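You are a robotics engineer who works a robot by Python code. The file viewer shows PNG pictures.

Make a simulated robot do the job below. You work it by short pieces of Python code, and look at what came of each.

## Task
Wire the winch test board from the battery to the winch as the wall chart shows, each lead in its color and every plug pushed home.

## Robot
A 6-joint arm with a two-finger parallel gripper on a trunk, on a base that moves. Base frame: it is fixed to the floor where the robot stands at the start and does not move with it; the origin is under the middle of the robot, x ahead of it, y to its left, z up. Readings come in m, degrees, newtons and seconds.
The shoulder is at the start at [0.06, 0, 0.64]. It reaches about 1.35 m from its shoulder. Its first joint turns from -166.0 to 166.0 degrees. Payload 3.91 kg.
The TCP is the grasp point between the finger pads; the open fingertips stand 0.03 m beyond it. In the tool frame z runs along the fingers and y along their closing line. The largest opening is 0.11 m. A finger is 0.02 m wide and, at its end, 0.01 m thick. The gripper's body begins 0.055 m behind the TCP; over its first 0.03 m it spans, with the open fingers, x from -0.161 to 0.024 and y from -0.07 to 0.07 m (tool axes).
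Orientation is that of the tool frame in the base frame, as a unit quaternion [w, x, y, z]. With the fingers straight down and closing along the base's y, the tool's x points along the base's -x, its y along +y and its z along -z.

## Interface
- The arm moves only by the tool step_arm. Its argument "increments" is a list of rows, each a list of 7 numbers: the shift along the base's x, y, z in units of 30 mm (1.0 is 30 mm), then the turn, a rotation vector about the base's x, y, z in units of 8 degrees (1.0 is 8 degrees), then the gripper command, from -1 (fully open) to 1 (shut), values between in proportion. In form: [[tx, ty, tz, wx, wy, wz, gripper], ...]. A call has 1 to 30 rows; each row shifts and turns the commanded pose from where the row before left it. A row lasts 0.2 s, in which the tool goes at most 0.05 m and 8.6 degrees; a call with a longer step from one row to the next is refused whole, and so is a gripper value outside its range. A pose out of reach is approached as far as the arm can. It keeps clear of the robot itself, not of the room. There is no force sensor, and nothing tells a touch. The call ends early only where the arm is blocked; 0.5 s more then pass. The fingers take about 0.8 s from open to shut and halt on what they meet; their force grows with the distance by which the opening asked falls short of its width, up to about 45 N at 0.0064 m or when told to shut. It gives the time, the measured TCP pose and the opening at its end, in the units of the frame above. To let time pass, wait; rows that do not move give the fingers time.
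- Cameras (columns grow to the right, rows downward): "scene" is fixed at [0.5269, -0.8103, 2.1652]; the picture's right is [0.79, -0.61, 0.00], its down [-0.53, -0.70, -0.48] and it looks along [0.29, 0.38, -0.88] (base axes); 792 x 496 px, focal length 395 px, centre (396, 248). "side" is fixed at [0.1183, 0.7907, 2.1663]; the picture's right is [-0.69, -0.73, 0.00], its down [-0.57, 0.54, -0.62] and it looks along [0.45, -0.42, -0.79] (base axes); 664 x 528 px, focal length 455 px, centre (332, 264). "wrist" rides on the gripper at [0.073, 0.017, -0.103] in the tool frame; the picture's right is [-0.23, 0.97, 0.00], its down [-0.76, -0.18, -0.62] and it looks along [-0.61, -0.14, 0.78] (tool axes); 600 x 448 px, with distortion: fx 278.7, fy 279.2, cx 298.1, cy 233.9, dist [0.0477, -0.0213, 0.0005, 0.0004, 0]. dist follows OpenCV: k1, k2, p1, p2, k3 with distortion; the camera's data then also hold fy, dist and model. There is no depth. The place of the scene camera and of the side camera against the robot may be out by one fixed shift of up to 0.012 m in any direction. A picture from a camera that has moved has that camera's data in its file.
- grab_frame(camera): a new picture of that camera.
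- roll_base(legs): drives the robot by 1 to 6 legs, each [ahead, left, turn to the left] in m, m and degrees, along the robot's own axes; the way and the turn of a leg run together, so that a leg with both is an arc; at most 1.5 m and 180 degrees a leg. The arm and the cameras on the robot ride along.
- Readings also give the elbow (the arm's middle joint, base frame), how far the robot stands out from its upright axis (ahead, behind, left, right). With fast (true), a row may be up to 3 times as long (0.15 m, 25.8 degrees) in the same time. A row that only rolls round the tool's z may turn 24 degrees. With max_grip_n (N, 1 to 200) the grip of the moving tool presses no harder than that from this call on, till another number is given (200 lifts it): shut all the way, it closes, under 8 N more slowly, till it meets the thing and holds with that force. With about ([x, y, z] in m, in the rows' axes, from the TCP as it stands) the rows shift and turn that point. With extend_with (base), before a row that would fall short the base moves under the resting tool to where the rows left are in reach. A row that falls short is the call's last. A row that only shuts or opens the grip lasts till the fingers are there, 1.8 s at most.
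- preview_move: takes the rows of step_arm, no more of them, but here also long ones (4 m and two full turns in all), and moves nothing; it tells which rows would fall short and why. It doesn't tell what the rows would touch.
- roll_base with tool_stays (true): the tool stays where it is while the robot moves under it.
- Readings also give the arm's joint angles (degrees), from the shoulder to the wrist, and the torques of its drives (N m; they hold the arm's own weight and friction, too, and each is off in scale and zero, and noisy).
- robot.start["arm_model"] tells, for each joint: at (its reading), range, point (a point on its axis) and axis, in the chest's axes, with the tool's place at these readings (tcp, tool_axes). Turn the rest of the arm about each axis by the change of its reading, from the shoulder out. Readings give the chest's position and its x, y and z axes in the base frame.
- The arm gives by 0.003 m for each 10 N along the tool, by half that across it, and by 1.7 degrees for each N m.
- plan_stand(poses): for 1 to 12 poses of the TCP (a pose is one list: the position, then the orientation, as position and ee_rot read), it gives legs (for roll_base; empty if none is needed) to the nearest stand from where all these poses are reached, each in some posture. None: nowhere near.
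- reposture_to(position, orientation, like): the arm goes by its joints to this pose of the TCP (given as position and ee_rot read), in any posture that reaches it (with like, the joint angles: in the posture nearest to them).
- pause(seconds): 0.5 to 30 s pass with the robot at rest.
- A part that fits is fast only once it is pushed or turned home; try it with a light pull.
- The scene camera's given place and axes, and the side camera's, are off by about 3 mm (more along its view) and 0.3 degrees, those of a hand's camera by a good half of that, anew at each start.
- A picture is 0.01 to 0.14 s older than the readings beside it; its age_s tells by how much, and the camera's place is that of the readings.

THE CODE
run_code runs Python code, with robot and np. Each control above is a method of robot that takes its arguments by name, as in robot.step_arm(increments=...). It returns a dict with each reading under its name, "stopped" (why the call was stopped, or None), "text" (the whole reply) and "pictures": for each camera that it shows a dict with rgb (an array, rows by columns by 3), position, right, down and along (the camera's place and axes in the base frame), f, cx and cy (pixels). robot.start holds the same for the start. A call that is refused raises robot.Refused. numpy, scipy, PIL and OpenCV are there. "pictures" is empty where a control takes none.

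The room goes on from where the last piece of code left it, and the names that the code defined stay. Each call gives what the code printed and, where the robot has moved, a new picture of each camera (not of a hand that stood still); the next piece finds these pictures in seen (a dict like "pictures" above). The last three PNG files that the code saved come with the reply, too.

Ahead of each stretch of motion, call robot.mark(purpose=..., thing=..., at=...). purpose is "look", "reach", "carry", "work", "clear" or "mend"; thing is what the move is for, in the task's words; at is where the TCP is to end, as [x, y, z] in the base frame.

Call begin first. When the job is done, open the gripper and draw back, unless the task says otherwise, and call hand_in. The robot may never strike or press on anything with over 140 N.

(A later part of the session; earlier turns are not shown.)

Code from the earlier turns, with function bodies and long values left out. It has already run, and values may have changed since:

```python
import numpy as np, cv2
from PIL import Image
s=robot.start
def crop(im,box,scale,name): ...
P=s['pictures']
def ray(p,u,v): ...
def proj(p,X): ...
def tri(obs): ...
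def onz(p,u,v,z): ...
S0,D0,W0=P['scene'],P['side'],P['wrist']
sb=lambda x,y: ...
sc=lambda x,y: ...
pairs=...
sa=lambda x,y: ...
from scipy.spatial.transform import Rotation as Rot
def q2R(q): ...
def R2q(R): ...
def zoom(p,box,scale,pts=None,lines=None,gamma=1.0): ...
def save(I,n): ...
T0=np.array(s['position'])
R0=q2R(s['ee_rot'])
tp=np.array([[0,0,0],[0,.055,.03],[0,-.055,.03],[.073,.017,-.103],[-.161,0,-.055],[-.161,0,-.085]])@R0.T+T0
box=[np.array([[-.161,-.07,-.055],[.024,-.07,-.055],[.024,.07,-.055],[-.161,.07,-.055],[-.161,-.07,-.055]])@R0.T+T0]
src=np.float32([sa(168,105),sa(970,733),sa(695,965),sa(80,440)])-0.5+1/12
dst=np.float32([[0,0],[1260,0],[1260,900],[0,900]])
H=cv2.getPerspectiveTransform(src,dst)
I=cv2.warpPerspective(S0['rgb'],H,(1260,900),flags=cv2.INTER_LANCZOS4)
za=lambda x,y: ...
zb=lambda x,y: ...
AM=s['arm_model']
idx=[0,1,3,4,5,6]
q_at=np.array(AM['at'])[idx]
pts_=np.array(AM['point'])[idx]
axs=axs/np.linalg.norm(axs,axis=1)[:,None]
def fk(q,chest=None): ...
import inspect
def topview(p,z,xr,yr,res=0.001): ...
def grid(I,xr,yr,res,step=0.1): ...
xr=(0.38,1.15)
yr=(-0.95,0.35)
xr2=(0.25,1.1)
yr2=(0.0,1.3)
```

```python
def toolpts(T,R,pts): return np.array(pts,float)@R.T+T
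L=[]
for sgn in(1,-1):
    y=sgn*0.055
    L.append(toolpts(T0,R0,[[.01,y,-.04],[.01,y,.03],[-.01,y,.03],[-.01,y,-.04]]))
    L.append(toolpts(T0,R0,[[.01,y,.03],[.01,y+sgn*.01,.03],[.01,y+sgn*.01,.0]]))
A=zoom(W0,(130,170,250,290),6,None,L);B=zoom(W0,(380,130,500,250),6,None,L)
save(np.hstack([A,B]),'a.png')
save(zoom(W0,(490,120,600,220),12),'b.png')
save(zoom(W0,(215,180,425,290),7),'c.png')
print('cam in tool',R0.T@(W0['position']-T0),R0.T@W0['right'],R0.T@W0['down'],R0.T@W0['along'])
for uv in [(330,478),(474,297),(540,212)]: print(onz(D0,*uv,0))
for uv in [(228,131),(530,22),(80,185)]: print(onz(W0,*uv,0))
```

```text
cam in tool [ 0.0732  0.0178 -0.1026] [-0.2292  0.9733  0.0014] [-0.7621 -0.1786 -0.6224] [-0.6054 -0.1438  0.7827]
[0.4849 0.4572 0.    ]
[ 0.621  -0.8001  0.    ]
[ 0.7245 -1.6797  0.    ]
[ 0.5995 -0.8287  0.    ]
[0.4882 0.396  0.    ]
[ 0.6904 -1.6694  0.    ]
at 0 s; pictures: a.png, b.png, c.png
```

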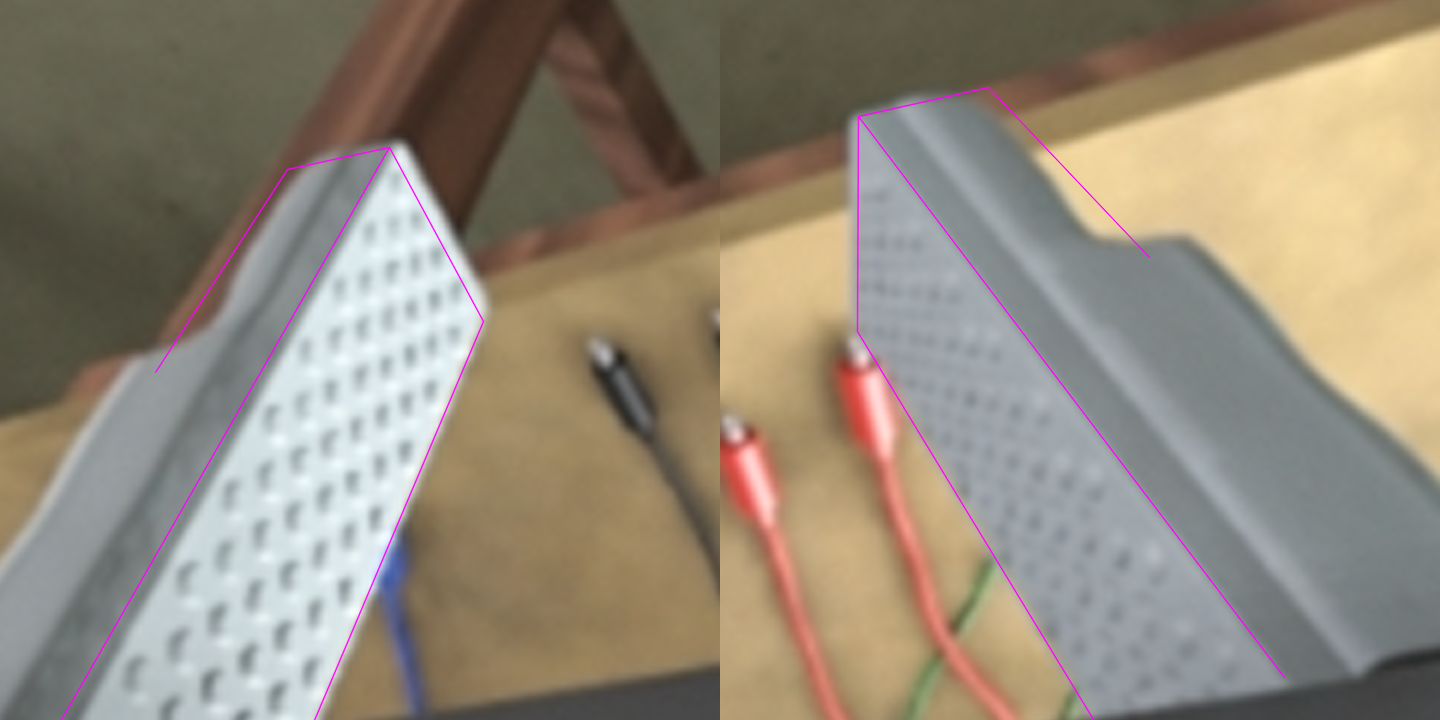

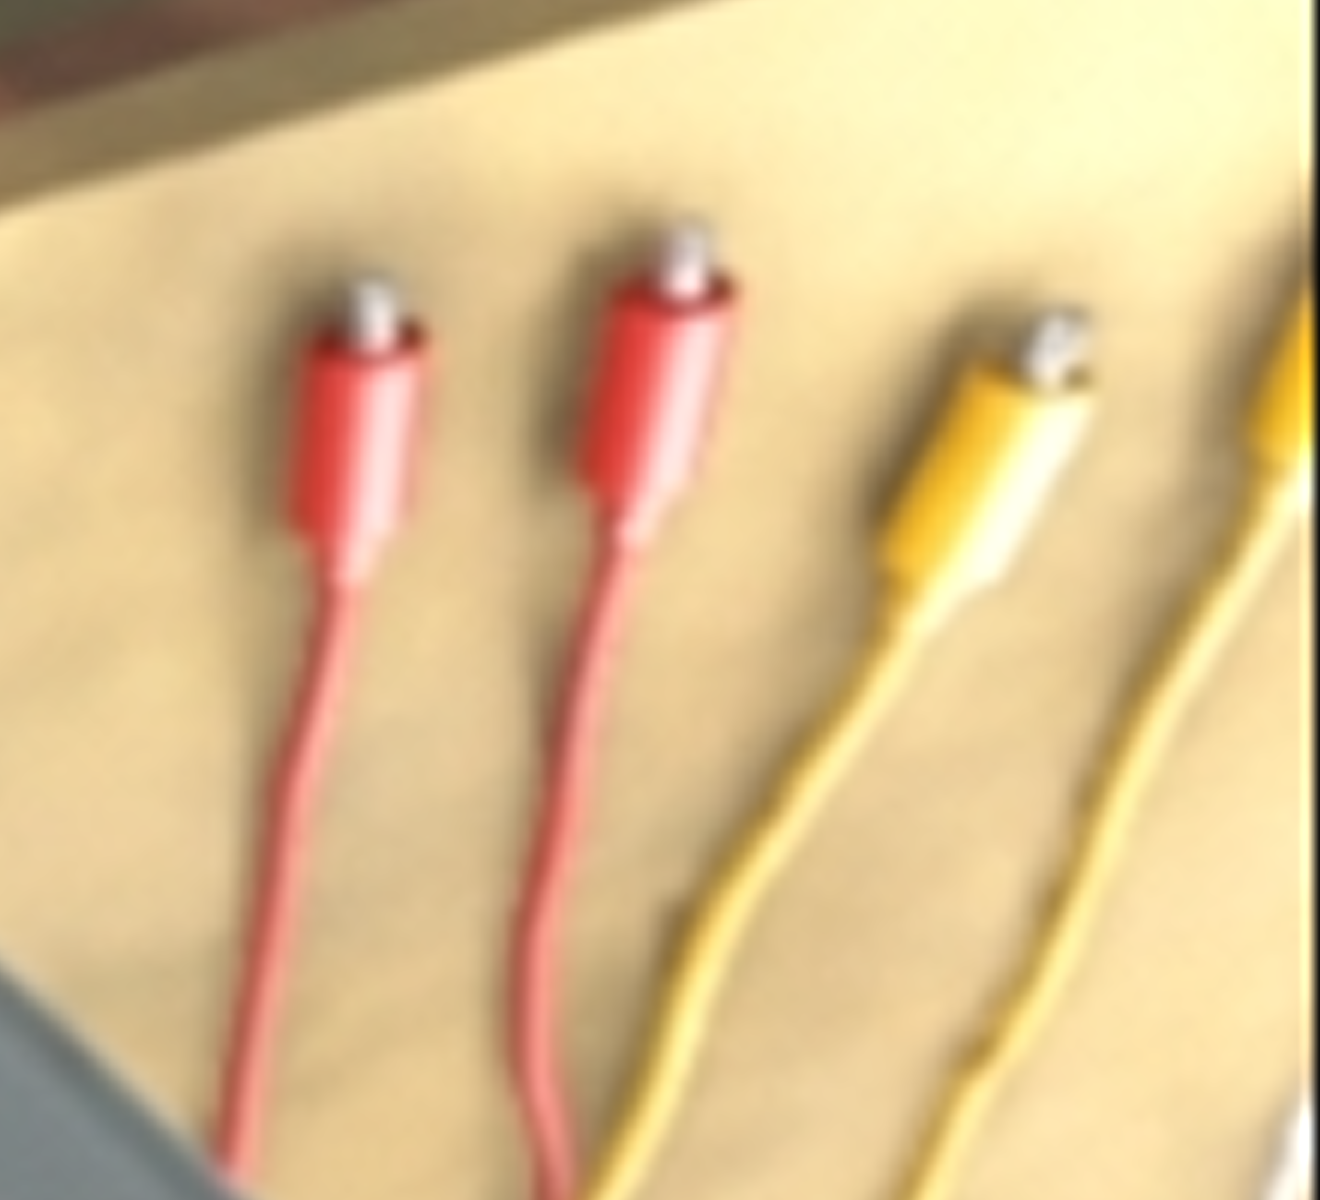

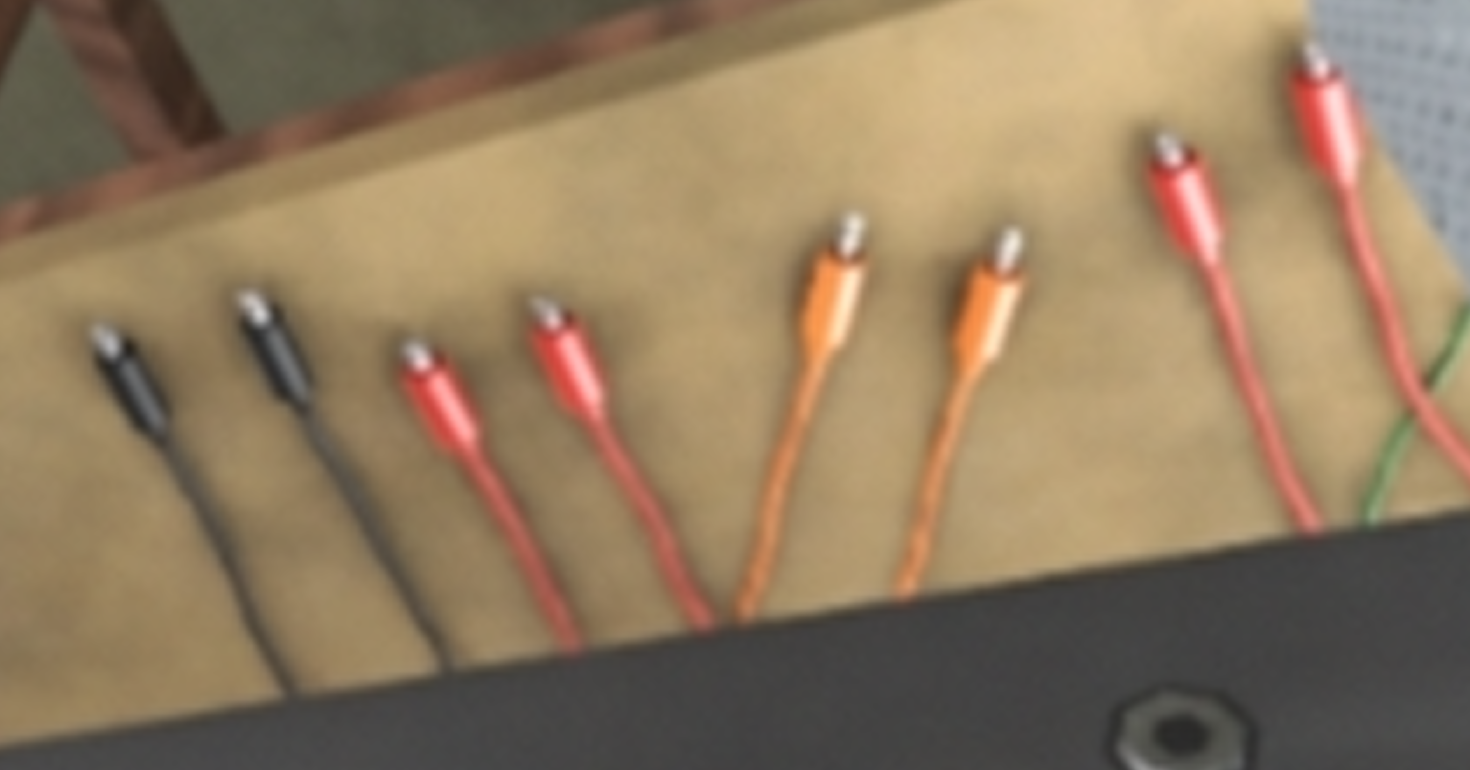

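```python
import time
def comp(*Is,ax=1):
    h=max(I.shape[1-ax] for I in Is)
    out=[]
    for I in Is:
        pad=[(0,0),(0,0),(0,0)];pad[1-ax]=(0,h-I.shape[1-ax]);pad[ax]=(0,4);out.append(np.pad(I,pad))
    return np.concatenate(out,ax)
# colour-blob centroids of the plug bodies in all three cameras
plugs0={'Y_r':(0.530,-0.021),'R1_l':(0.507,-0.069),'R1_r':(0.506,-0.106),'R2_l':(0.541,-0.283),'R2_r':(0.560,-0.319),'O_l':(0.586,-0.374),'O_r':(0.572,-0.417),'R3_l':(0.577,-0.491),'R3_r':(0.579,-0.531),'K_l':(0.554,-0.571),'K_r':(0.556,-0.615)}
tiles=[]
for cam in (S0,D0,W0):
    row=[]
    for k in ['Y_r','R1_l','R1_r','R2_r','O_l','O_r','R3_l','R3_r','K_l','K_r']:
        X=np.array([*plugs0[k],0.872]);u,v=proj(cam,X)[0]
        h=10 if cam is not W0 else 20
        row.append(zoom(cam,(u-h,v-h,u+h,v+h),70/h,[X]))
    tiles.append(comp(*row))
save(comp(*tiles,ax=0),'a.png')
```

```text
at 0 s; pictures: a.png
```

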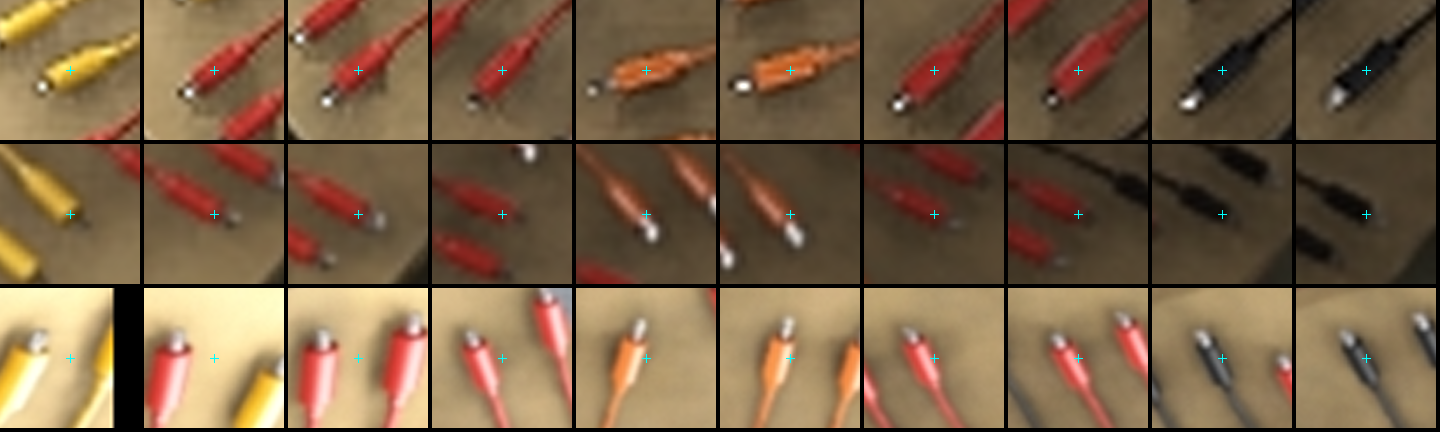

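```python
from scipy.optimize import least_squares
keys=['Y_r','R1_l','R1_r','R2_r','O_l','O_r','R3_l','R3_r','K_l','K_r']
cl={'S':[(75,69),(72,70),(64,77),(66,76),(64,73),(62,73),(64,77),(68,72),(70,74),(66,72)],
'D':[(55,55),(56,59),(55,56),(56,58),(52,60),(52,60),(51,59),(54,59),(53,59),(52,59)],
'W':[(22,87),(26,87),(30,84),(49,76),(53,74),(58,72),(58,70),(62,73),(63,71),(67,72)]}
cams0={'S':S0,'D':D0,'W':W0}
obs0=[]
for c in 'SDW':
    for i,k in enumerate(keys):
        uv=proj(cams0[c],[*plugs0[k],0.872])[0]+(np.array(cl[c][i])-70)/(3.5 if c=='W' else 7)
        obs0.append((c,i,uv))
def adj(p,dt,dr):
    q=dict(p);Rr=Rot.from_rotvec(dr).as_matrix()
    q['position']=p['position']+dt
    for k in('right','down','along'): q[k]=Rr@p[k]
    return q
fing=[('D',toolpts(T0,R0,[[0,.063,.03]])[0],np.array(zb(398,905))),('S',toolpts(T0,R0,[[-.01,-.060,.03]])[0],np.array(za(700,885)))]
def unpack(x):
    sh=x[:3];C={'S':adj(S0,sh+x[3:6],x[6:9]),'D':adj(D0,sh+x[9:12],x[12:15]),'W':adj(W0,x[15:18],x[18:21])}
    return C,x[21],x[22:].reshape(-1,2)
def res(x):
    C,z,XY=unpack(x);r=[]
    for c,i,uv in obs0: r+=list((proj(C[c],[*XY[i],z])[0]-uv)/(0.6 if c=='W' else 0.35))
    for c,X,uv in fing: r+=list((proj(C[c],X)[0]-uv)/0.8)
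    r+=list(x[:3]/0.006)+list(x[3:6]/.003)+list(x[6:9]/.004)+list(x[9:12]/.003)+list(x[12:15]/.004)+list(x[15:18]/.001)+list(x[18:21]/.003)
    return np.array(r)
x0=np.r_[np.zeros(21),0.872,np.array([plugs0[k] for k in keys]).ravel()]
sol=least_squares(res,x0);C,zp,XY=unpack(sol.x)
cov=np.linalg.inv(sol.jac.T@sol.jac)
print(sol.x[:22],np.sqrt(np.diag(cov))[21],np.sqrt(np.mean(sol.fun**2)));print(dict(zip(keys,XY)))
for k,a,b in [('backtop',(755,152),(290,295)),('fronttop',(885,122),(140,390)),('backbot',(672,215),(345,375)),('lens',(965,175),(148,352)),('hinge',(620,335),(440,335))]:
    X,e=tri([(C['S'],*za(*a)),(C['D'],*zb(*b))]);print(k,R0.T@(X-T0),e)
SOCK0={}
for k,(a,b) in pairs.items():
    X,e=tri([(C['S'],*(np.array(sb(*a))-.4)),(C['D'],*(np.array(sc(*b))-.4))]);SOCK0[k]=X;print(k,X,e)
# plug size
zW=lambda x,y:(490+x/12,120+y/12)
for sh_,re,tip in [((368,340),(345,530),(372,283)),((675,287),(640,480),(688,227))]:
    a,b,c=[onz(C['W'],*zW(*u),zp) for u in (sh_,re,tip)];print(a,np.linalg.norm(a-b),np.linalg.norm(a-c))
o,d1=ray(W0,*zW(297,430));_,d2=ray(W0,*zW(415,445));print('dia',np.arccos(d1@d2)*np.linalg.norm(a-o))
```

```text
[ 0.0038 -0.0033 -0.0021  0.001   0.0001 -0.0009 -0.0041 -0.0038  0.     -0.0001 -0.0009  0.0004  0.002   0.0022 -0.0045 -0.0004  0.0001  0.0007 -0.0001
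 -0.0001  0.0015  0.8626] 0.0020851488441797424 0.5980676982819773
{'Y_r': array([ 0.5404, -0.029 ]), 'R1_l': array([ 0.5162, -0.0766]), 'R1_r': array([ 0.5135, -0.1141]), 'R2_r': array([ 0.5673, -0.3272]), 'O_l': array([ 0.5937, -0.381 ]), 'O_r': array([ 0.5789, -0.423 ]), 'R3_l': array([ 0.5838, -0.4987]), 'R3_r': array([ 0.5873, -0.5386]), 'K_l': array([ 0.5621, -0.5792]), 'K_r': array([ 0.564, -0.622])}
backtop [-0.1292  0.0317 -0.1292] [2.7, 2.7]
fronttop [-0.1563  0.0426 -0.0802] [1.8, 1.8]
backbot [-0.1029  0.0361 -0.1154] [4.0, 4.0]
lens [-0.1659  0.019  -0.0771] [1.6, 1.6]
hinge [-0.0843  0.0121 -0.1273] [0.4, 0.4]
bat- [0.9215 0.14   0.963 ] [0.3, 0.3]
bat+ [0.9317 0.0359 0.9632] [0.4, 0.4]
brk bat [ 0.9585 -0.0439  0.9089] [2.2, 2.2]
brk aux [ 0.9621 -0.0849  0.9049] [2.0, 2.0]
in+ [ 0.8828 -0.1357  0.9066] [0.5, 0.5]
in- [ 0.8398 -0.1388  0.9051] [1.0, 1.0]
out+ [ 0.8878 -0.1911  0.908 ] [0.3, 0.3]
out- [ 0.8473 -0.1933  0.9082] [0.5, 0.5]
B+ [ 0.9888 -0.298   0.9244] [1.8, 1.8]
B- [ 0.9475 -0.303   0.9233] [1.9, 1.9]
IN [ 0.9044 -0.3132  0.9227] [1.5, 1.5]
COM [ 0.9086 -0.3561  0.9248] [1.9, 1.9]
OUT [ 0.913  -0.3996  0.9241] [1.9, 1.9]
MA [ 0.9996 -0.3977  0.9245] [1.5, 1.5]
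MB [ 0.9575 -0.4019  0.9238] [0.6, 0.6]
wA [ 1.0023 -0.5214  0.9765] [1.3, 1.3]
wB [ 1.0052 -0.562   0.9782] [2.2, 2.2]
rIN [ 0.88   -0.5264  0.9039] [1.4, 1.4]
rCOM [ 0.8843 -0.5653  0.9036] [1.3, 1.3]
rOUT [ 0.8886 -0.6049  0.9032] [2.6, 2.6]
board c1 [0.7462 0.1641 0.8613] [0.4, 0.4]
board c2 [ 0.8484 -0.8402  0.8723] [1.4, 1.4]
white1 [0.4773 0.0886 0.8619] [4.7, 4.7]
white2 [0.4798 0.0452 0.8628] [3.8, 3.8]
blue1 [ 0.5965 -0.7276  0.8599] [0.3, 0.3]
blue2 [ 0.5799 -0.7685  0.8624] [1.4, 1.4]
chartTL [ 1.0889 -0.4135  1.2981] [0.6, 0.6]
[ 0.5014 -0.1155  0.8626] 0.02847466266831685 0.008286689292946497
[ 0.5029 -0.0791  0.8626] 0.028277005706201494 0.008288258221460334
dia 0.013156636604116806
at 0 s; pictures: none, as the robot has not moved
```

```python
from scipy.spatial.transform import Slerp
from math import comb
PHI=np.radians(65)
pT=np.array([np.sin(PHI),0,np.cos(PHI)]);uT=np.array([np.cos(PHI),0,-np.sin(PHI)])
RP=0.0063;EC=0.001;SSH=0.0225
SH=np.array([-.01,0,.03])+(RP-EC)*uT+SSH*pT     # plug shoulder in the tool frame
ez=np.array([0,0,1.])
def hv(h): return np.array([np.cos(np.radians(h)),np.sin(np.radians(h)),0])
def R_from(p,u):
    A=np.c_[p,u,np.cross(p,u)];B=np.c_[pT,uT,np.cross(pT,uT)];return A@B.T
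def R_pick(h): return R_from(-hv(h),ez)       # h: heading of the wire side
def R_ins(h): return R_from(-ez,-hv(h))       # h: heading the fingers point to
def gcmd(o): return float(np.clip(1-2*o/0.11,-1,1))
cmd={'T':T0.copy(),'R':q2R([0,0,1,0]),'g':-1.0}
LOG=[]
def bez(Ps,t):
    n=len(Ps)-1;return sum(comb(n,i)*((1-t)**(n-i)*t**i)[:,None]*np.array(Ps[i])[None] for i in range(n+1))
def sstep(t,a,b):
    x=np.clip((t-a)/(b-a),0,1);return x*x*(3-2*x)
def plan(Ps,R1,g1=None,rw=(0,1),gw=(0,1),v=0.04,w=7.5,Rmid=None,start=None,pt=None,ramp=2.5):
    """Bezier of the tool point pt through control points Ps (last = goal)."""
    st=start or cmd;pt=SH if pt is None else pt
    t=np.linspace(0,1,600);X=bez([st['T']+st['R']@pt]+list(Ps),t)
    Rs=[st['R']]+([Rmid] if Rmid is not None else [])+[R1]
    sl=Slerp(np.linspace(0,1,len(Rs)),Rot.from_matrix(np.array(Rs)))
    def pose(t):
        X=bez([st['T']+st['R']@pt]+list(Ps),t);Q=sl(sstep(t,*rw));return X-Q.apply(pt),Q
    T,Q=pose(t)
    m=np.maximum(np.linalg.norm(np.diff(T,axis=0),axis=1)/v,np.degrees((Q[1:]*Q[:-1].inv()).magnitude())/w)+1e-9
    M=np.r_[0,np.cumsum(m)];tot=M[-1]
    n=int(np.ceil(tot+ramp)) if tot>ramp else max(1,int(np.ceil(2*np.sqrt(tot*ramp))))
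    k=np.arange(n)+.5;r=min(ramp,n/2);vel=np.minimum(1,np.minimum(k,n-k)/r)
    sM=np.cumsum(vel)/vel.sum()*tot;tt=np.clip(np.interp(sM,M,t),0,1);tt[-1]=1
    T,Q=pose(tt);g1=st['g'] if g1 is None else g1
    G=st['g']+(g1-st['g'])*np.clip((tt-gw[0])/(gw[1]-gw[0]),0,1)
    return [{'T':T[i],'R':Q[i].as_matrix(),'g':float(G[i])} for i in range(n)]
def torows(ps,st=None):
    a=st or cmd;rows=[]
    for b in ps:
        rows.append([*((b['T']-a['T'])/0.03),*(np.degrees(Rot.from_matrix(b['R']@a['R'].T).as_rotvec())/8),b['g']]);a=b
    return [[float(x) for x in r] for r in rows]
def prev(ps):
    if len(ps)>30: ps=[ps[int(round(i))] for i in np.linspace(0,len(ps)-1,30)]
    r=robot.preview_move(increments=torows(ps));return r['text']
last={}
def run(ps,tag='',**kw):
    global last
    for i in range(0,len(ps),30):
        ch=ps[i:i+30];r=robot.step_arm(increments=torows(ch),**kw);cmd.update(ch[-1]);last=r
        dT=np.array(r['position'])-cmd['T'];dR=np.degrees(Rot.from_matrix(q2R(r['ee_rot'])@cmd['R'].T).as_rotvec())
        LOG.append({'tag':tag,'cmd':dict(cmd),'r':r})
        print(tag,'n',len(ch),'t',r['time_s'],'err mm',(dT*1000).round(1),'deg',dR.round(2),'open',r['opening'],'q',r['joint angles'],'tq',r['joint torques'],'STOP '+str(r['stopped']) if r['stopped'] else '')
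        if r['stopped']: print(r['text']);break
    return r
a=onz(C['W'],*zW(675,287),zp);b=onz(C['W'],*zW(640,480),zp);h1=np.degrees(np.arctan2(*(b-a)[1::-1]));print(a,h1,SH)
ps=plan([a+[-0.03,-0.05,0.16],a+[0,0,0.055]],R_pick(h1),gcmd(0.032))
print(prev(ps))
tgt=ps[-1]['T']
for nm,h in[('bat+',0),('brk bat',20)]:
    Rr=R_ins(h);print(prev([{'T':SOCK0[nm]-Rr@SH,'R':Rr,'g':0}]))
robot.mark(purpose='reach',thing='red lead, first plug',at=[float(x) for x in tgt-[0,0,0.055]])
r=run(ps,'pre R1l')
print(r['text']);print(r['pictures'].keys())
```

```text
[ 0.5029 -0.0791  0.8626] 7.272585807467574 [0.0126 0.     0.0347]
every row is in reach
every row is in reach
every row is in reach
pre R1l n 15 t 4.5 err mm [-1.4  2.5 -1.6] deg [ 0.2  -0.12 -0.04] open 0.0317 q [6.6, -3.1, 0.0, 108.8, -5.6, 98.4, -13.5] tq [-0.69, -22.66, 0.99, -19.01, 0.02, 0.4, 0.29] 
time_s: 4.5
position: [0.5274, -0.0733, 0.9421]
ee_rot: [-0.215, -0.062, 0.975, -0.012]
opening: 0.0317
joint angles: [6.6, -3.1, 0.0, 108.8, -5.6, 98.4, -13.5]
joint torques: [-0.69, -22.66, 0.99, -19.01, 0.02, 0.4, 0.29]
elbow: [0.0768, -0.0026, 1.2324]
joints allow a turn about the tool's z of: [180.0, -150.0]
robot x, y, heading: [0.0002, -0.0007, -0.1]
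stands out: [0.705, 0.305, 0.305, 0.305]
chest position: [0.0607, -0.0002, 0.6394]
chest axes: [[1.0, 0.0, -0.0027], [0.0, 1.0, 0.0002], [0.0027, -0.0002, 1.0]]
dict_keys([])
at 4 s; pictures: scene, wrist, side
```

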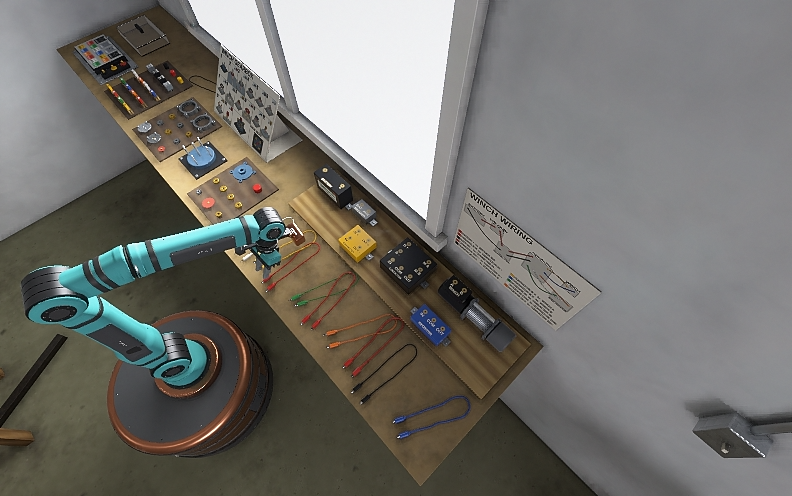

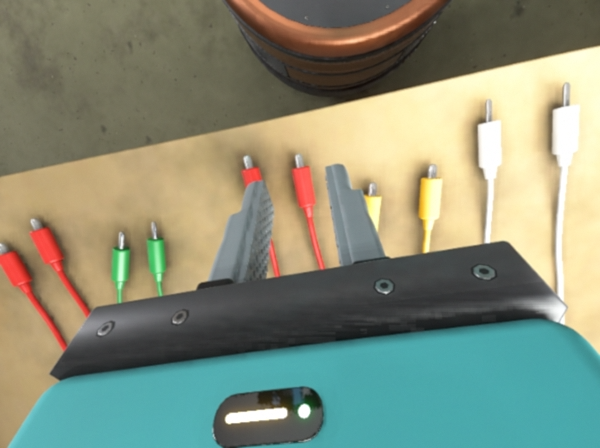

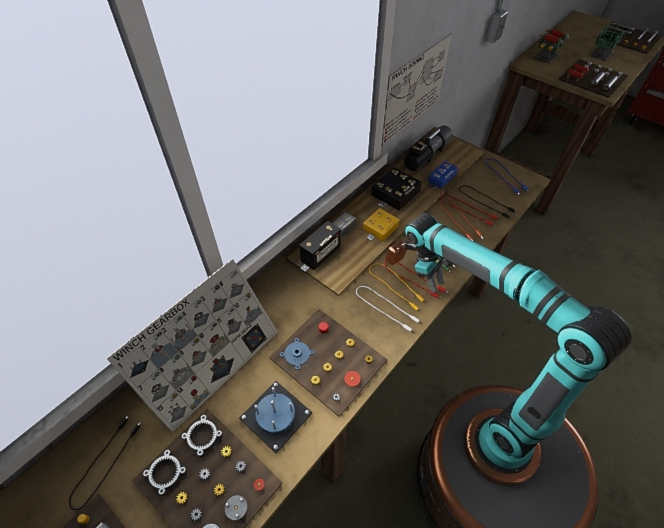

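```python
def meas(r=None):
    r=r or last;return np.array(r['position']),q2R(r['ee_rot'])
PICS={}
def keep(n):
    PICS[n]={c:dict(seen[c]) for c in seen};PICS[n]['r']=last;PICS[n]['cmd']=dict(cmd);return seen['wrist']
W1=keep('pre1');T,R=meas()
print('cam in tool',R.T@(W1['position']-T),R.T@W1['right'],R.T@W1['down'],R.T@W1['along'])
print('cam in cmd tool',cmd['R'].T@(W1['position']-cmd['T']),cmd['R'].T@W1['right'],cmd['R'].T@W1['down'],cmd['R'].T@W1['along'])
save(zoom(W1,(225,140,455,280),6),'a.png')
save(comp(zoom(W1,(0,205,180,310),6),zoom(W1,(410,70,590,200),6),ax=0),'b.png')
save(comp(zoom(seen['scene'],(230,195,330,300),7,gamma=.8),zoom(seen['side'],(370,205,470,310),7,gamma=.7)),'c.png')
```

```text
cam in tool [ 0.0729  0.0166 -0.1035] [-0.2264  0.9741  0.0006] [-0.7623 -0.1768 -0.6225] [-0.6062 -0.1414  0.7826]
cam in cmd tool [ 0.0735  0.0188 -0.1015] [-0.2256  0.9743 -0.0031] [-0.761  -0.1782 -0.6238] [-0.6083 -0.1384  0.7816]
at 4 s; pictures: a.png, b.png, c.png
```

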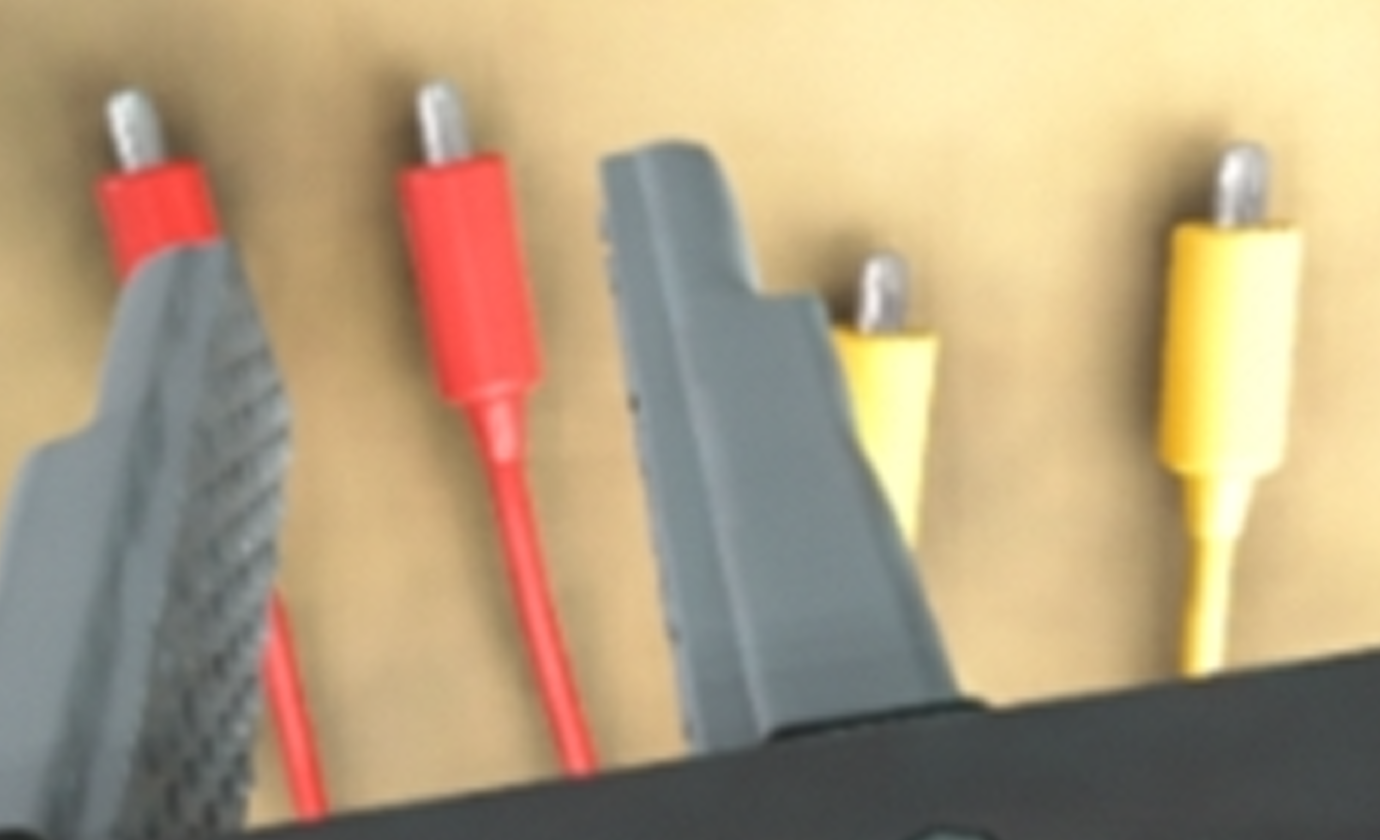

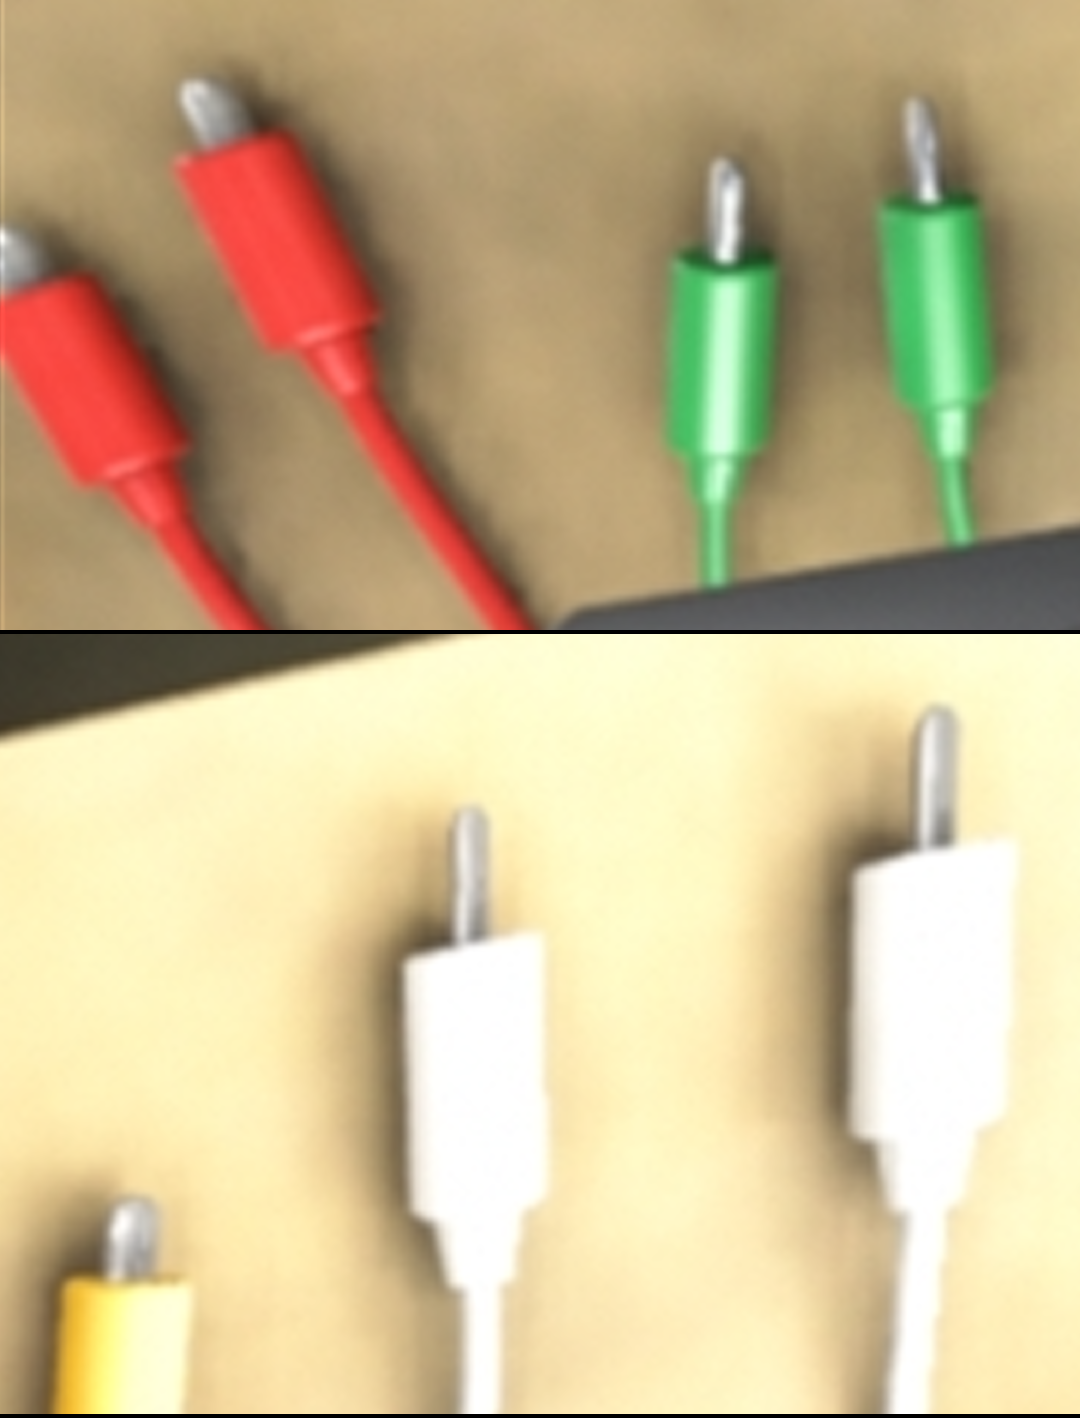

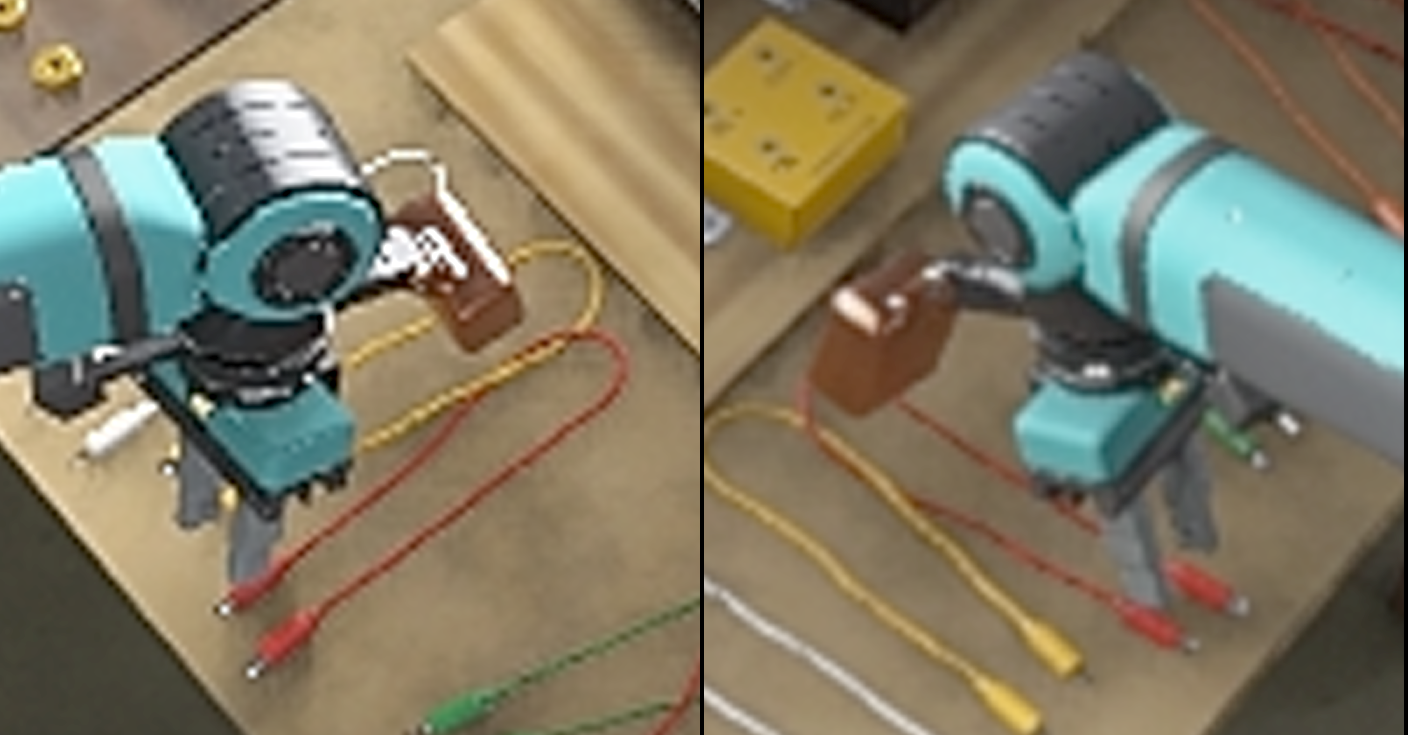

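```python
from scipy.spatial import ConvexHull
ang=np.linspace(0,2*np.pi,20,endpoint=False)
def ring(c,d,r):
    a=np.cross(d,[0.3,0.5,0.81]);a/=np.linalg.norm(a);b=np.cross(d,a)
    return c+r*(np.cos(ang)[:,None]*a+np.sin(ang)[:,None]*b)
def hull2(p,pts):
    uv=proj(p,pts);h=ConvexHull(uv);return uv[h.vertices],h.equations
def sdist(eq,px): return (px@eq[:,:2].T+eq[:,2]).max(1)
RB=0.0065;LB=0.030
def plug_parts(S,d,r=None,L=None):
    r=r or RB;L=L or LB
    return [np.r_[ring(S,d,r),ring(S+d*L,d,r)],np.r_[ring(S+d*L,d,.0038),ring(S+d*(L+.009),d,.0024)]]
def finger_hulls(p,T,R,op):
    H=[]
    for sg in(1,-1):
        y=op/2
        for z0,z1,t0,t1 in[(.031,.008,.009,.010),(.008,-.06,.0145,.028)]:
            pts=[[x,sg*(y+t),z] for x in(-.0105,.0105) for z,tt in((z0,t0),(z1,t1)) for t in(-.0003,tt)]
            H.append(hull2(p,toolpts(T,R,pts))[1])
    return H
COL={'red':(240,60,60),'yellow':(255,215,60),'green':(70,190,95),'orange':(250,135,60),'white':(250,250,250),'blue':(60,85,210),'black':None}
def cmap(p,px,col):
    v=p['rgb'][px[:,1],px[:,0]].astype(float)
    if COL[col] is None: return -np.minimum(v[:,0],150)
    b=np.array([215,188,138.]);b/=np.linalg.norm(b);f=np.array(COL[col],float);w=f-(f@b)*b
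    return v@w/np.linalg.norm(w)
def roi(p,S,d,m,fh=None):
    uv,eq=hull2(p,plug_parts(S,d)[0]);lo=np.floor(uv.min(0)-m).astype(int);hi=np.ceil(uv.max(0)+m).astype(int)
    Hh,Ww=p['rgb'].shape[:2]
    g=np.mgrid[max(lo[0],0):min(hi[0],Ww-1)+1,max(lo[1],0):min(hi[1],Hh-1)+1].reshape(2,-1).T
    k=sdist(eq,g)<m
    if fh:
        for e in fh: k&=sdist(e,g)>1.8
    return g[k]
def cover(p,S,d,px,sig,r=None,L=None):
    sd=np.min([sdist(hull2(p,q)[1],px) for q in plug_parts(S,d,r,L)],axis=0)
    return 1/(1+np.exp(np.clip(sd/sig,-30,30)))
def lin_res(c,y):
    A=np.c_[c,np.ones_like(c)];k=np.linalg.lstsq(A,y,rcond=None)[0];return (A@k-y)/(y.std()+1e-6)
def fit_flat(p,S,h,col,fh=None,z=None,sigs=(2.5,1.0,0.45),ms=(12,6,4)):
    z=ZP if z is None else z;x=np.array([S[0]*1e3,S[1]*1e3,h],float)
    for sig,m in zip(sigs,ms):
        px=roi(p,np.array([x[0]/1e3,x[1]/1e3,z]),hv(x[2]),m,fh);y=cmap(p,px,col)
        so=least_squares(lambda x:lin_res(cover(p,np.array([x[0]/1e3,x[1]/1e3,z]),hv(x[2]),px,sig),y),x,diff_step=None,loss='soft_l1',f_scale=.5,x_scale=[1,1,3]);x=so.x
    return np.array([x[0]/1e3,x[1]/1e3,z]),x[2],float(np.sqrt(np.mean(so.fun**2)))
def show_plug(p,S,d,half=34,scale=5,extra=None,pin=0.010,gamma=1.0):
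    c=proj(p,S+d*.012)[0];box=(c[0]-half,c[1]-half,c[0]+half,c[1]+half);I=zoom(p,box,scale,extra,None,gamma)
    for q in plug_parts(S,d)+[np.r_[ring(S,d,.003),ring(S-d*pin,d,.002)]]:
        uv=hull2(p,q)[0];cv2.polylines(I,[((uv-box[:2])*scale*8).round().astype(np.int32)],True,(0,255,255),1,cv2.LINE_AA,3)
    return I
ZP=0.8626
fh1=finger_hulls(W1,*meas(),last['opening']);fh0=finger_hulls(W0,T0,R0,0.11)
init={'R1_l':((0.503,-0.079),5,'red'),'R1_r':((0.501,-0.1155),5,'red'),'Y_r':((0.527,-0.028),-7,'yellow'),'R2_l':((0.535,-0.293),12,'red'),'R2_r':((0.554,-0.330),12,'red')}
F={}
for k,(S,h,col) in init.items():
    F[k]=fit_flat(W1,S,h,col,fh1);print(k,F[k],fit_flat(W0,F[k][0],F[k][1],col,fh0,sigs=(1.5,.45),ms=(6,3)))
ks=list(init);data=[]
for k in ks:
    S,h,_=F[k]
    for p,fh in((W0,fh0),(W1,fh1)):
        px=roi(p,S,hv(h),5,fh);data.append((k,p,px,cmap(p,px,init[k][2])))
def rj(x):
    return np.concatenate([lin_res(cover(p,np.array([x[3+3*ks.index(k)],x[4+3*ks.index(k)],x[0]])/1e3,hv(x[5+3*ks.index(k)]),px,.45,x[1]/1e3,x[2]/1e3),y) for k,p,px,y in data])
x0=np.r_[ZP*1e3,6.5,30,np.concatenate([[F[k][0][0]*1e3,F[k][0][1]*1e3,F[k][1]] for k in ks])]
so=least_squares(rj,x0,loss='soft_l1',f_scale=.5);print(so.x)
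RB,LB=so.x[1]/1e3,so.x[2]/1e3
save(comp(*[comp(*[show_plug(p,np.array([so.x[3+3*i],so.x[4+3*i],so.x[0]])/1e3,hv(so.x[5+3*i]),hf,140/hf) for i in range(5)]) for p,hf in((W1,36),(W0,20))],ax=0),'a.png')
```

```text
R1_l (array([ 0.504 , -0.0778,  0.8626]), np.float64(6.032534832353007), 0.3093873717632828) (array([ 0.504 , -0.0847,  0.8626]), np.float64(9.339937742705075), 0.7478314710660942)
R1_r (array([ 0.5023, -0.1145,  0.8626]), np.float64(9.524424494387379), 0.2271150015442783) (array([ 0.5032, -0.1185,  0.8626]), np.float64(8.989169882730996), 0.813642859090261)
Y_r (array([ 0.5274, -0.0158,  0.8626]), np.float64(32.64044814076332), 0.8597930066271878) (array([0.5122, 0.0138, 0.8626]), np.float64(-15.993661888525002), 0.3419619439192893)
R2_l (array([ 0.5368, -0.2933,  0.8626]), np.float64(11.346643192944912), 0.30905786798447366) (array([ 0.5382, -0.2962,  0.8626]), np.float64(12.700322249735384), 0.7281404840802739)
R2_r (array([ 0.5551, -0.3304,  0.8626]), np.float64(14.753334623483632), 0.3172551363669087) (array([ 0.5581, -0.3317,  0.8626]), np.float64(15.14288713226187), 0.7828387902844207)
[ 859.3301    6.2931   27.9984  504.3263  -78.0771    5.735   502.2596 -115.1455    4.6622  522.8556  -15.1022   25.7967  537.685  -297.0718   11.6276
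  556.4379 -334.5062   14.7866]
at 4 s; pictures: a.png
```

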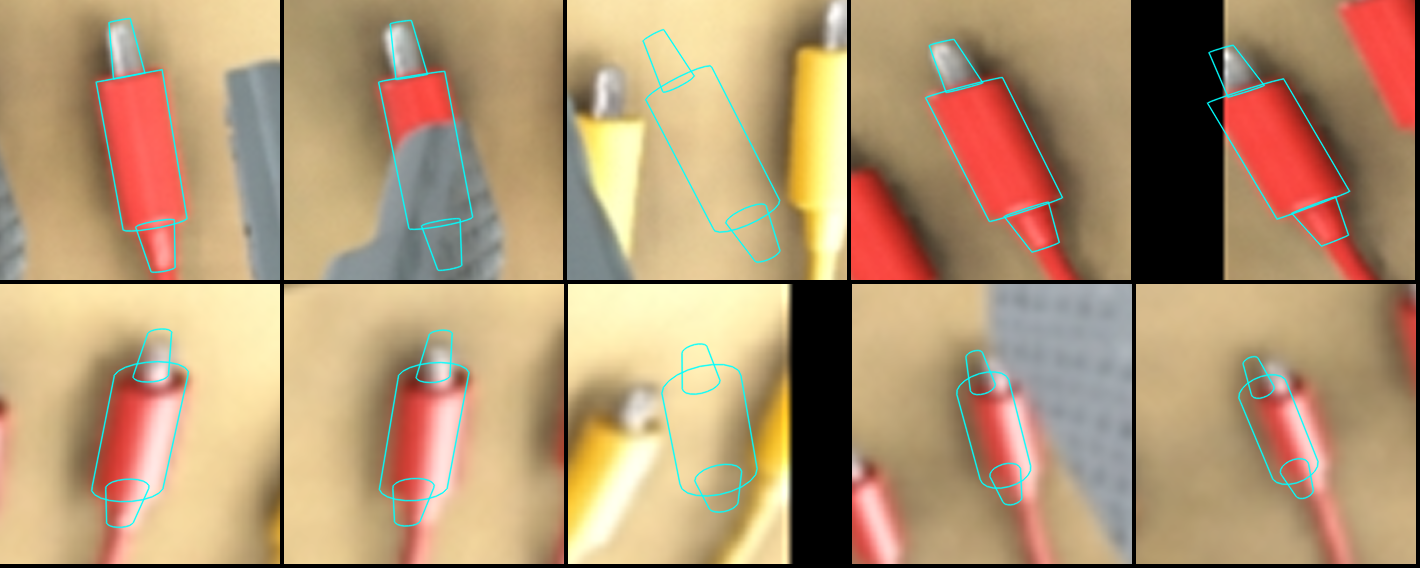

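```python
z7=lambda x,y:(215+x/7,180+y/7);z6=lambda x,y:(225+x/6,140+y/6);z6b=lambda x,y:(x/6,205+y/6)
for k,a,b in [('R1l sh',zW(675,287),z6(450,165)),('R1r sh',zW(368,340),z6(150,170)),('Yr sh',zW(1035,375),z6(885,331)),('R2l sh',z7(1318,72),z6b(233,147)),('R2r sh',z7(1172,160),z6b(38,288)),('R1l re',zW(640,480),z6(492,393)),('R2r re',z7(1200,240),z6b(135,467))]:
    print(k,*tri([(W0,*a),(W1,*b)]))
print(np.linalg.norm(onz(W1,*z6(399,172),.862)-onz(W1,*z6(501,157),.862)),np.linalg.norm(onz(W1,*z6(450,165),.862)-onz(W1,*z6(492,393),.862)),np.linalg.norm(onz(W1,*z6(450,165),.862)-onz(W1,*z6(437,82),.862)))
# housing and camera body with the second view
zs=lambda x,y:(230+x/7,195+y/7);zd=lambda x,y:(370+(x-704)/7,205+y/7)
T,R=meas()
HB=np.array([[x,y,z] for y in(-.035,.035) for x,z in[(-.129,-.131),(-.156,-.082),(-.130,-.068),(-.103,-.117),(-.129,-.131)]])
CB=np.array([[.073,.017,-.103]])
L=[toolpts(T,R,HB[:5]),toolpts(T,R,HB[5:])]
Cs=dict(C['S'],rgb=seen['scene']['rgb']);Cd=dict(C['D'],rgb=seen['side']['rgb'])
pts=toolpts(T,R,[[.073,.017,-.103],[.01,.02,.03],[.01,-.02,.03],[-.01,.02,.03],[-.01,-.02,.03]])
save(comp(zoom(Cs,(230,205,315,290),8,pts,L,.8),zoom(Cd,(378,215,463,300),8,pts,L,.7)),'a.png')
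```

```text
R1l sh [ 0.5045 -0.0782  0.8603] [0.2, 0.2]
R1r sh [ 0.5025 -0.115   0.8608] [0.5, 0.5]
Yr sh [ 0.5286 -0.0276  0.8596] [0.7, 0.7]
R2l sh [ 0.5371 -0.294   0.8617] [0.1, 0.1]
R2r sh [ 0.5553 -0.3306  0.8613] [0.1, 0.1]
R1l re [ 0.5323 -0.0751  0.8609] [0.2, 0.2]
R2r re [ 0.5824 -0.3245  0.8617] [0.0, 0.0]
0.01233052048723591 0.027691871328010653 0.0095789068402979
at 4 s; pictures: a.png
```

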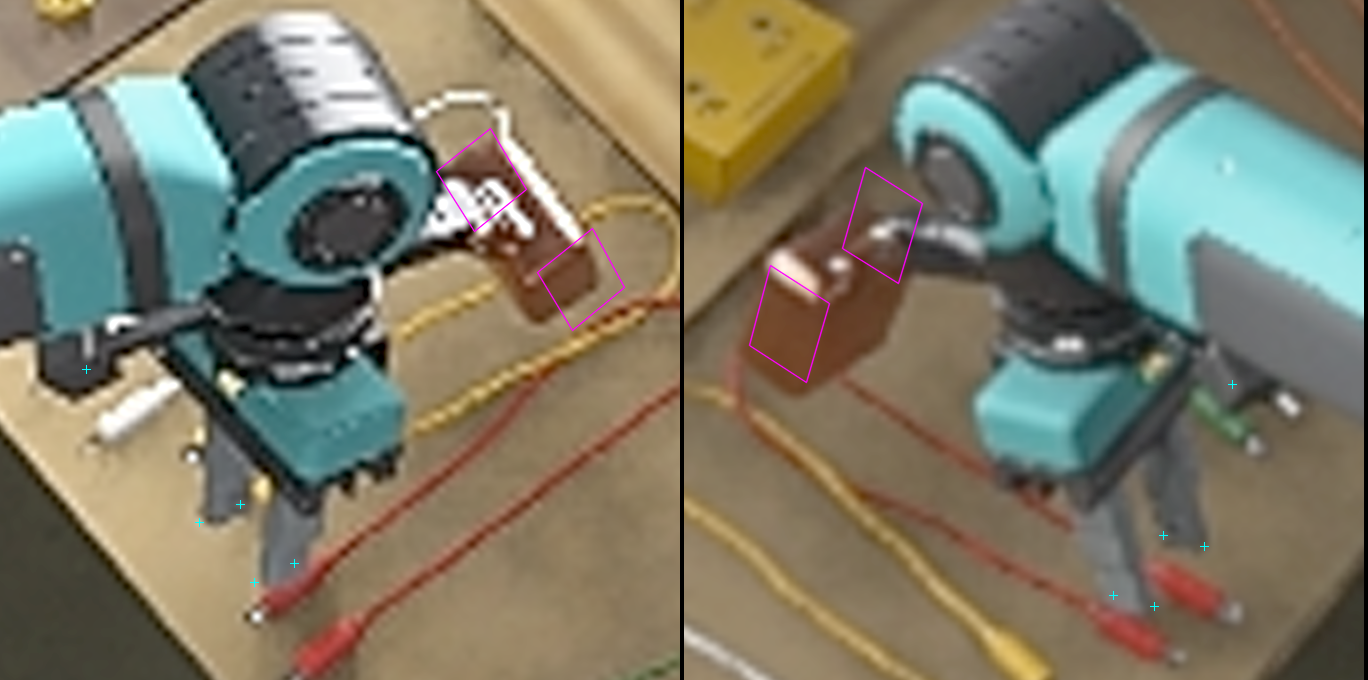

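```python
ZP=0.861;RB=0.00625;LB=0.028;RP=RB
SH=np.array([-.01,0,.0303])+RP*uT+SSH*pT
CT=np.array([0.07305,0.0172,-0.10305]);CR=np.c_[[-0.2278,0.9737,0.001],[-0.7622,-0.1777,-0.62245],[-0.6058,-0.1426,0.78265]]
CR=Rot.from_matrix(CR).as_matrix()
def campose(W):
    R=np.c_[W['right'],W['down'],W['along']]@CR.T;R=Rot.from_matrix(R).as_matrix();return W['position']-R@CT,R
def bias(W):
    T,R=campose(W);return (T+R@SH)-(cmd['T']+cmd['R']@SH),Rot.from_matrix(R@cmd['R'].T).as_rotvec()
b,br=bias(W1);print(b,np.degrees(br))
S,h,e=fit_flat(W1,F['R1_l'][0],6,'red',fh1);print(S,h,e)
goal=S-b+[0,0,-0.0005]
ps=plan([goal+[0,0,.02],goal],Rot.from_rotvec(-br).as_matrix()@R_pick(h),v=0.02,rw=(0,.6))
r=run(ps,'down R1l')
W=robot.grab_frame(camera='wrist')['pictures']['wrist'];b2,br2=bias(W);print(b2,np.degrees(br2));T,R=meas();print('cam in tool',R.T@(W['position']-T))
T,R=campose(W);print('SH at',T+R@SH,'corner',T+R@[-.01,0,.0303])
fh=finger_hulls(W,T,R,last['opening']);S2,h2,e=fit_flat(W,S,h,'red',fh);print(S2,h2,e)
save(show_plug(W,S,hv(h),60,6,[T+R@SH]),'a.png')
```

```text
[-0.0009  0.0022 -0.0013] [ 0.2609 -0.1213  0.0308]
[ 0.5042 -0.0779  0.861 ] 6.008427516525152 0.24861850359039922
down R1l n 6 t 5.9 err mm [0.1 1.4 3.8] deg [0.22 0.22 0.25] open 0.0317 q [6.7, -1.3, 0.0, 112.6, -5.6, 93.4, -12.0] tq [-0.58, -18.08, 0.75, -13.91, 0.35, -0.82, 0.3] 
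[0.0003 0.002  0.0049] [0.2774 0.2226 0.2831]
cam in tool [ 0.0732  0.0176 -0.1041]
SH at [ 0.5054 -0.078   0.8667] corner [ 0.5277 -0.0756  0.8603]
[ 0.5051 -0.0775  0.861 ] 6.893969968354148 0.2748372266897811
at 6 s; pictures: scene, wrist, side, a.png
```

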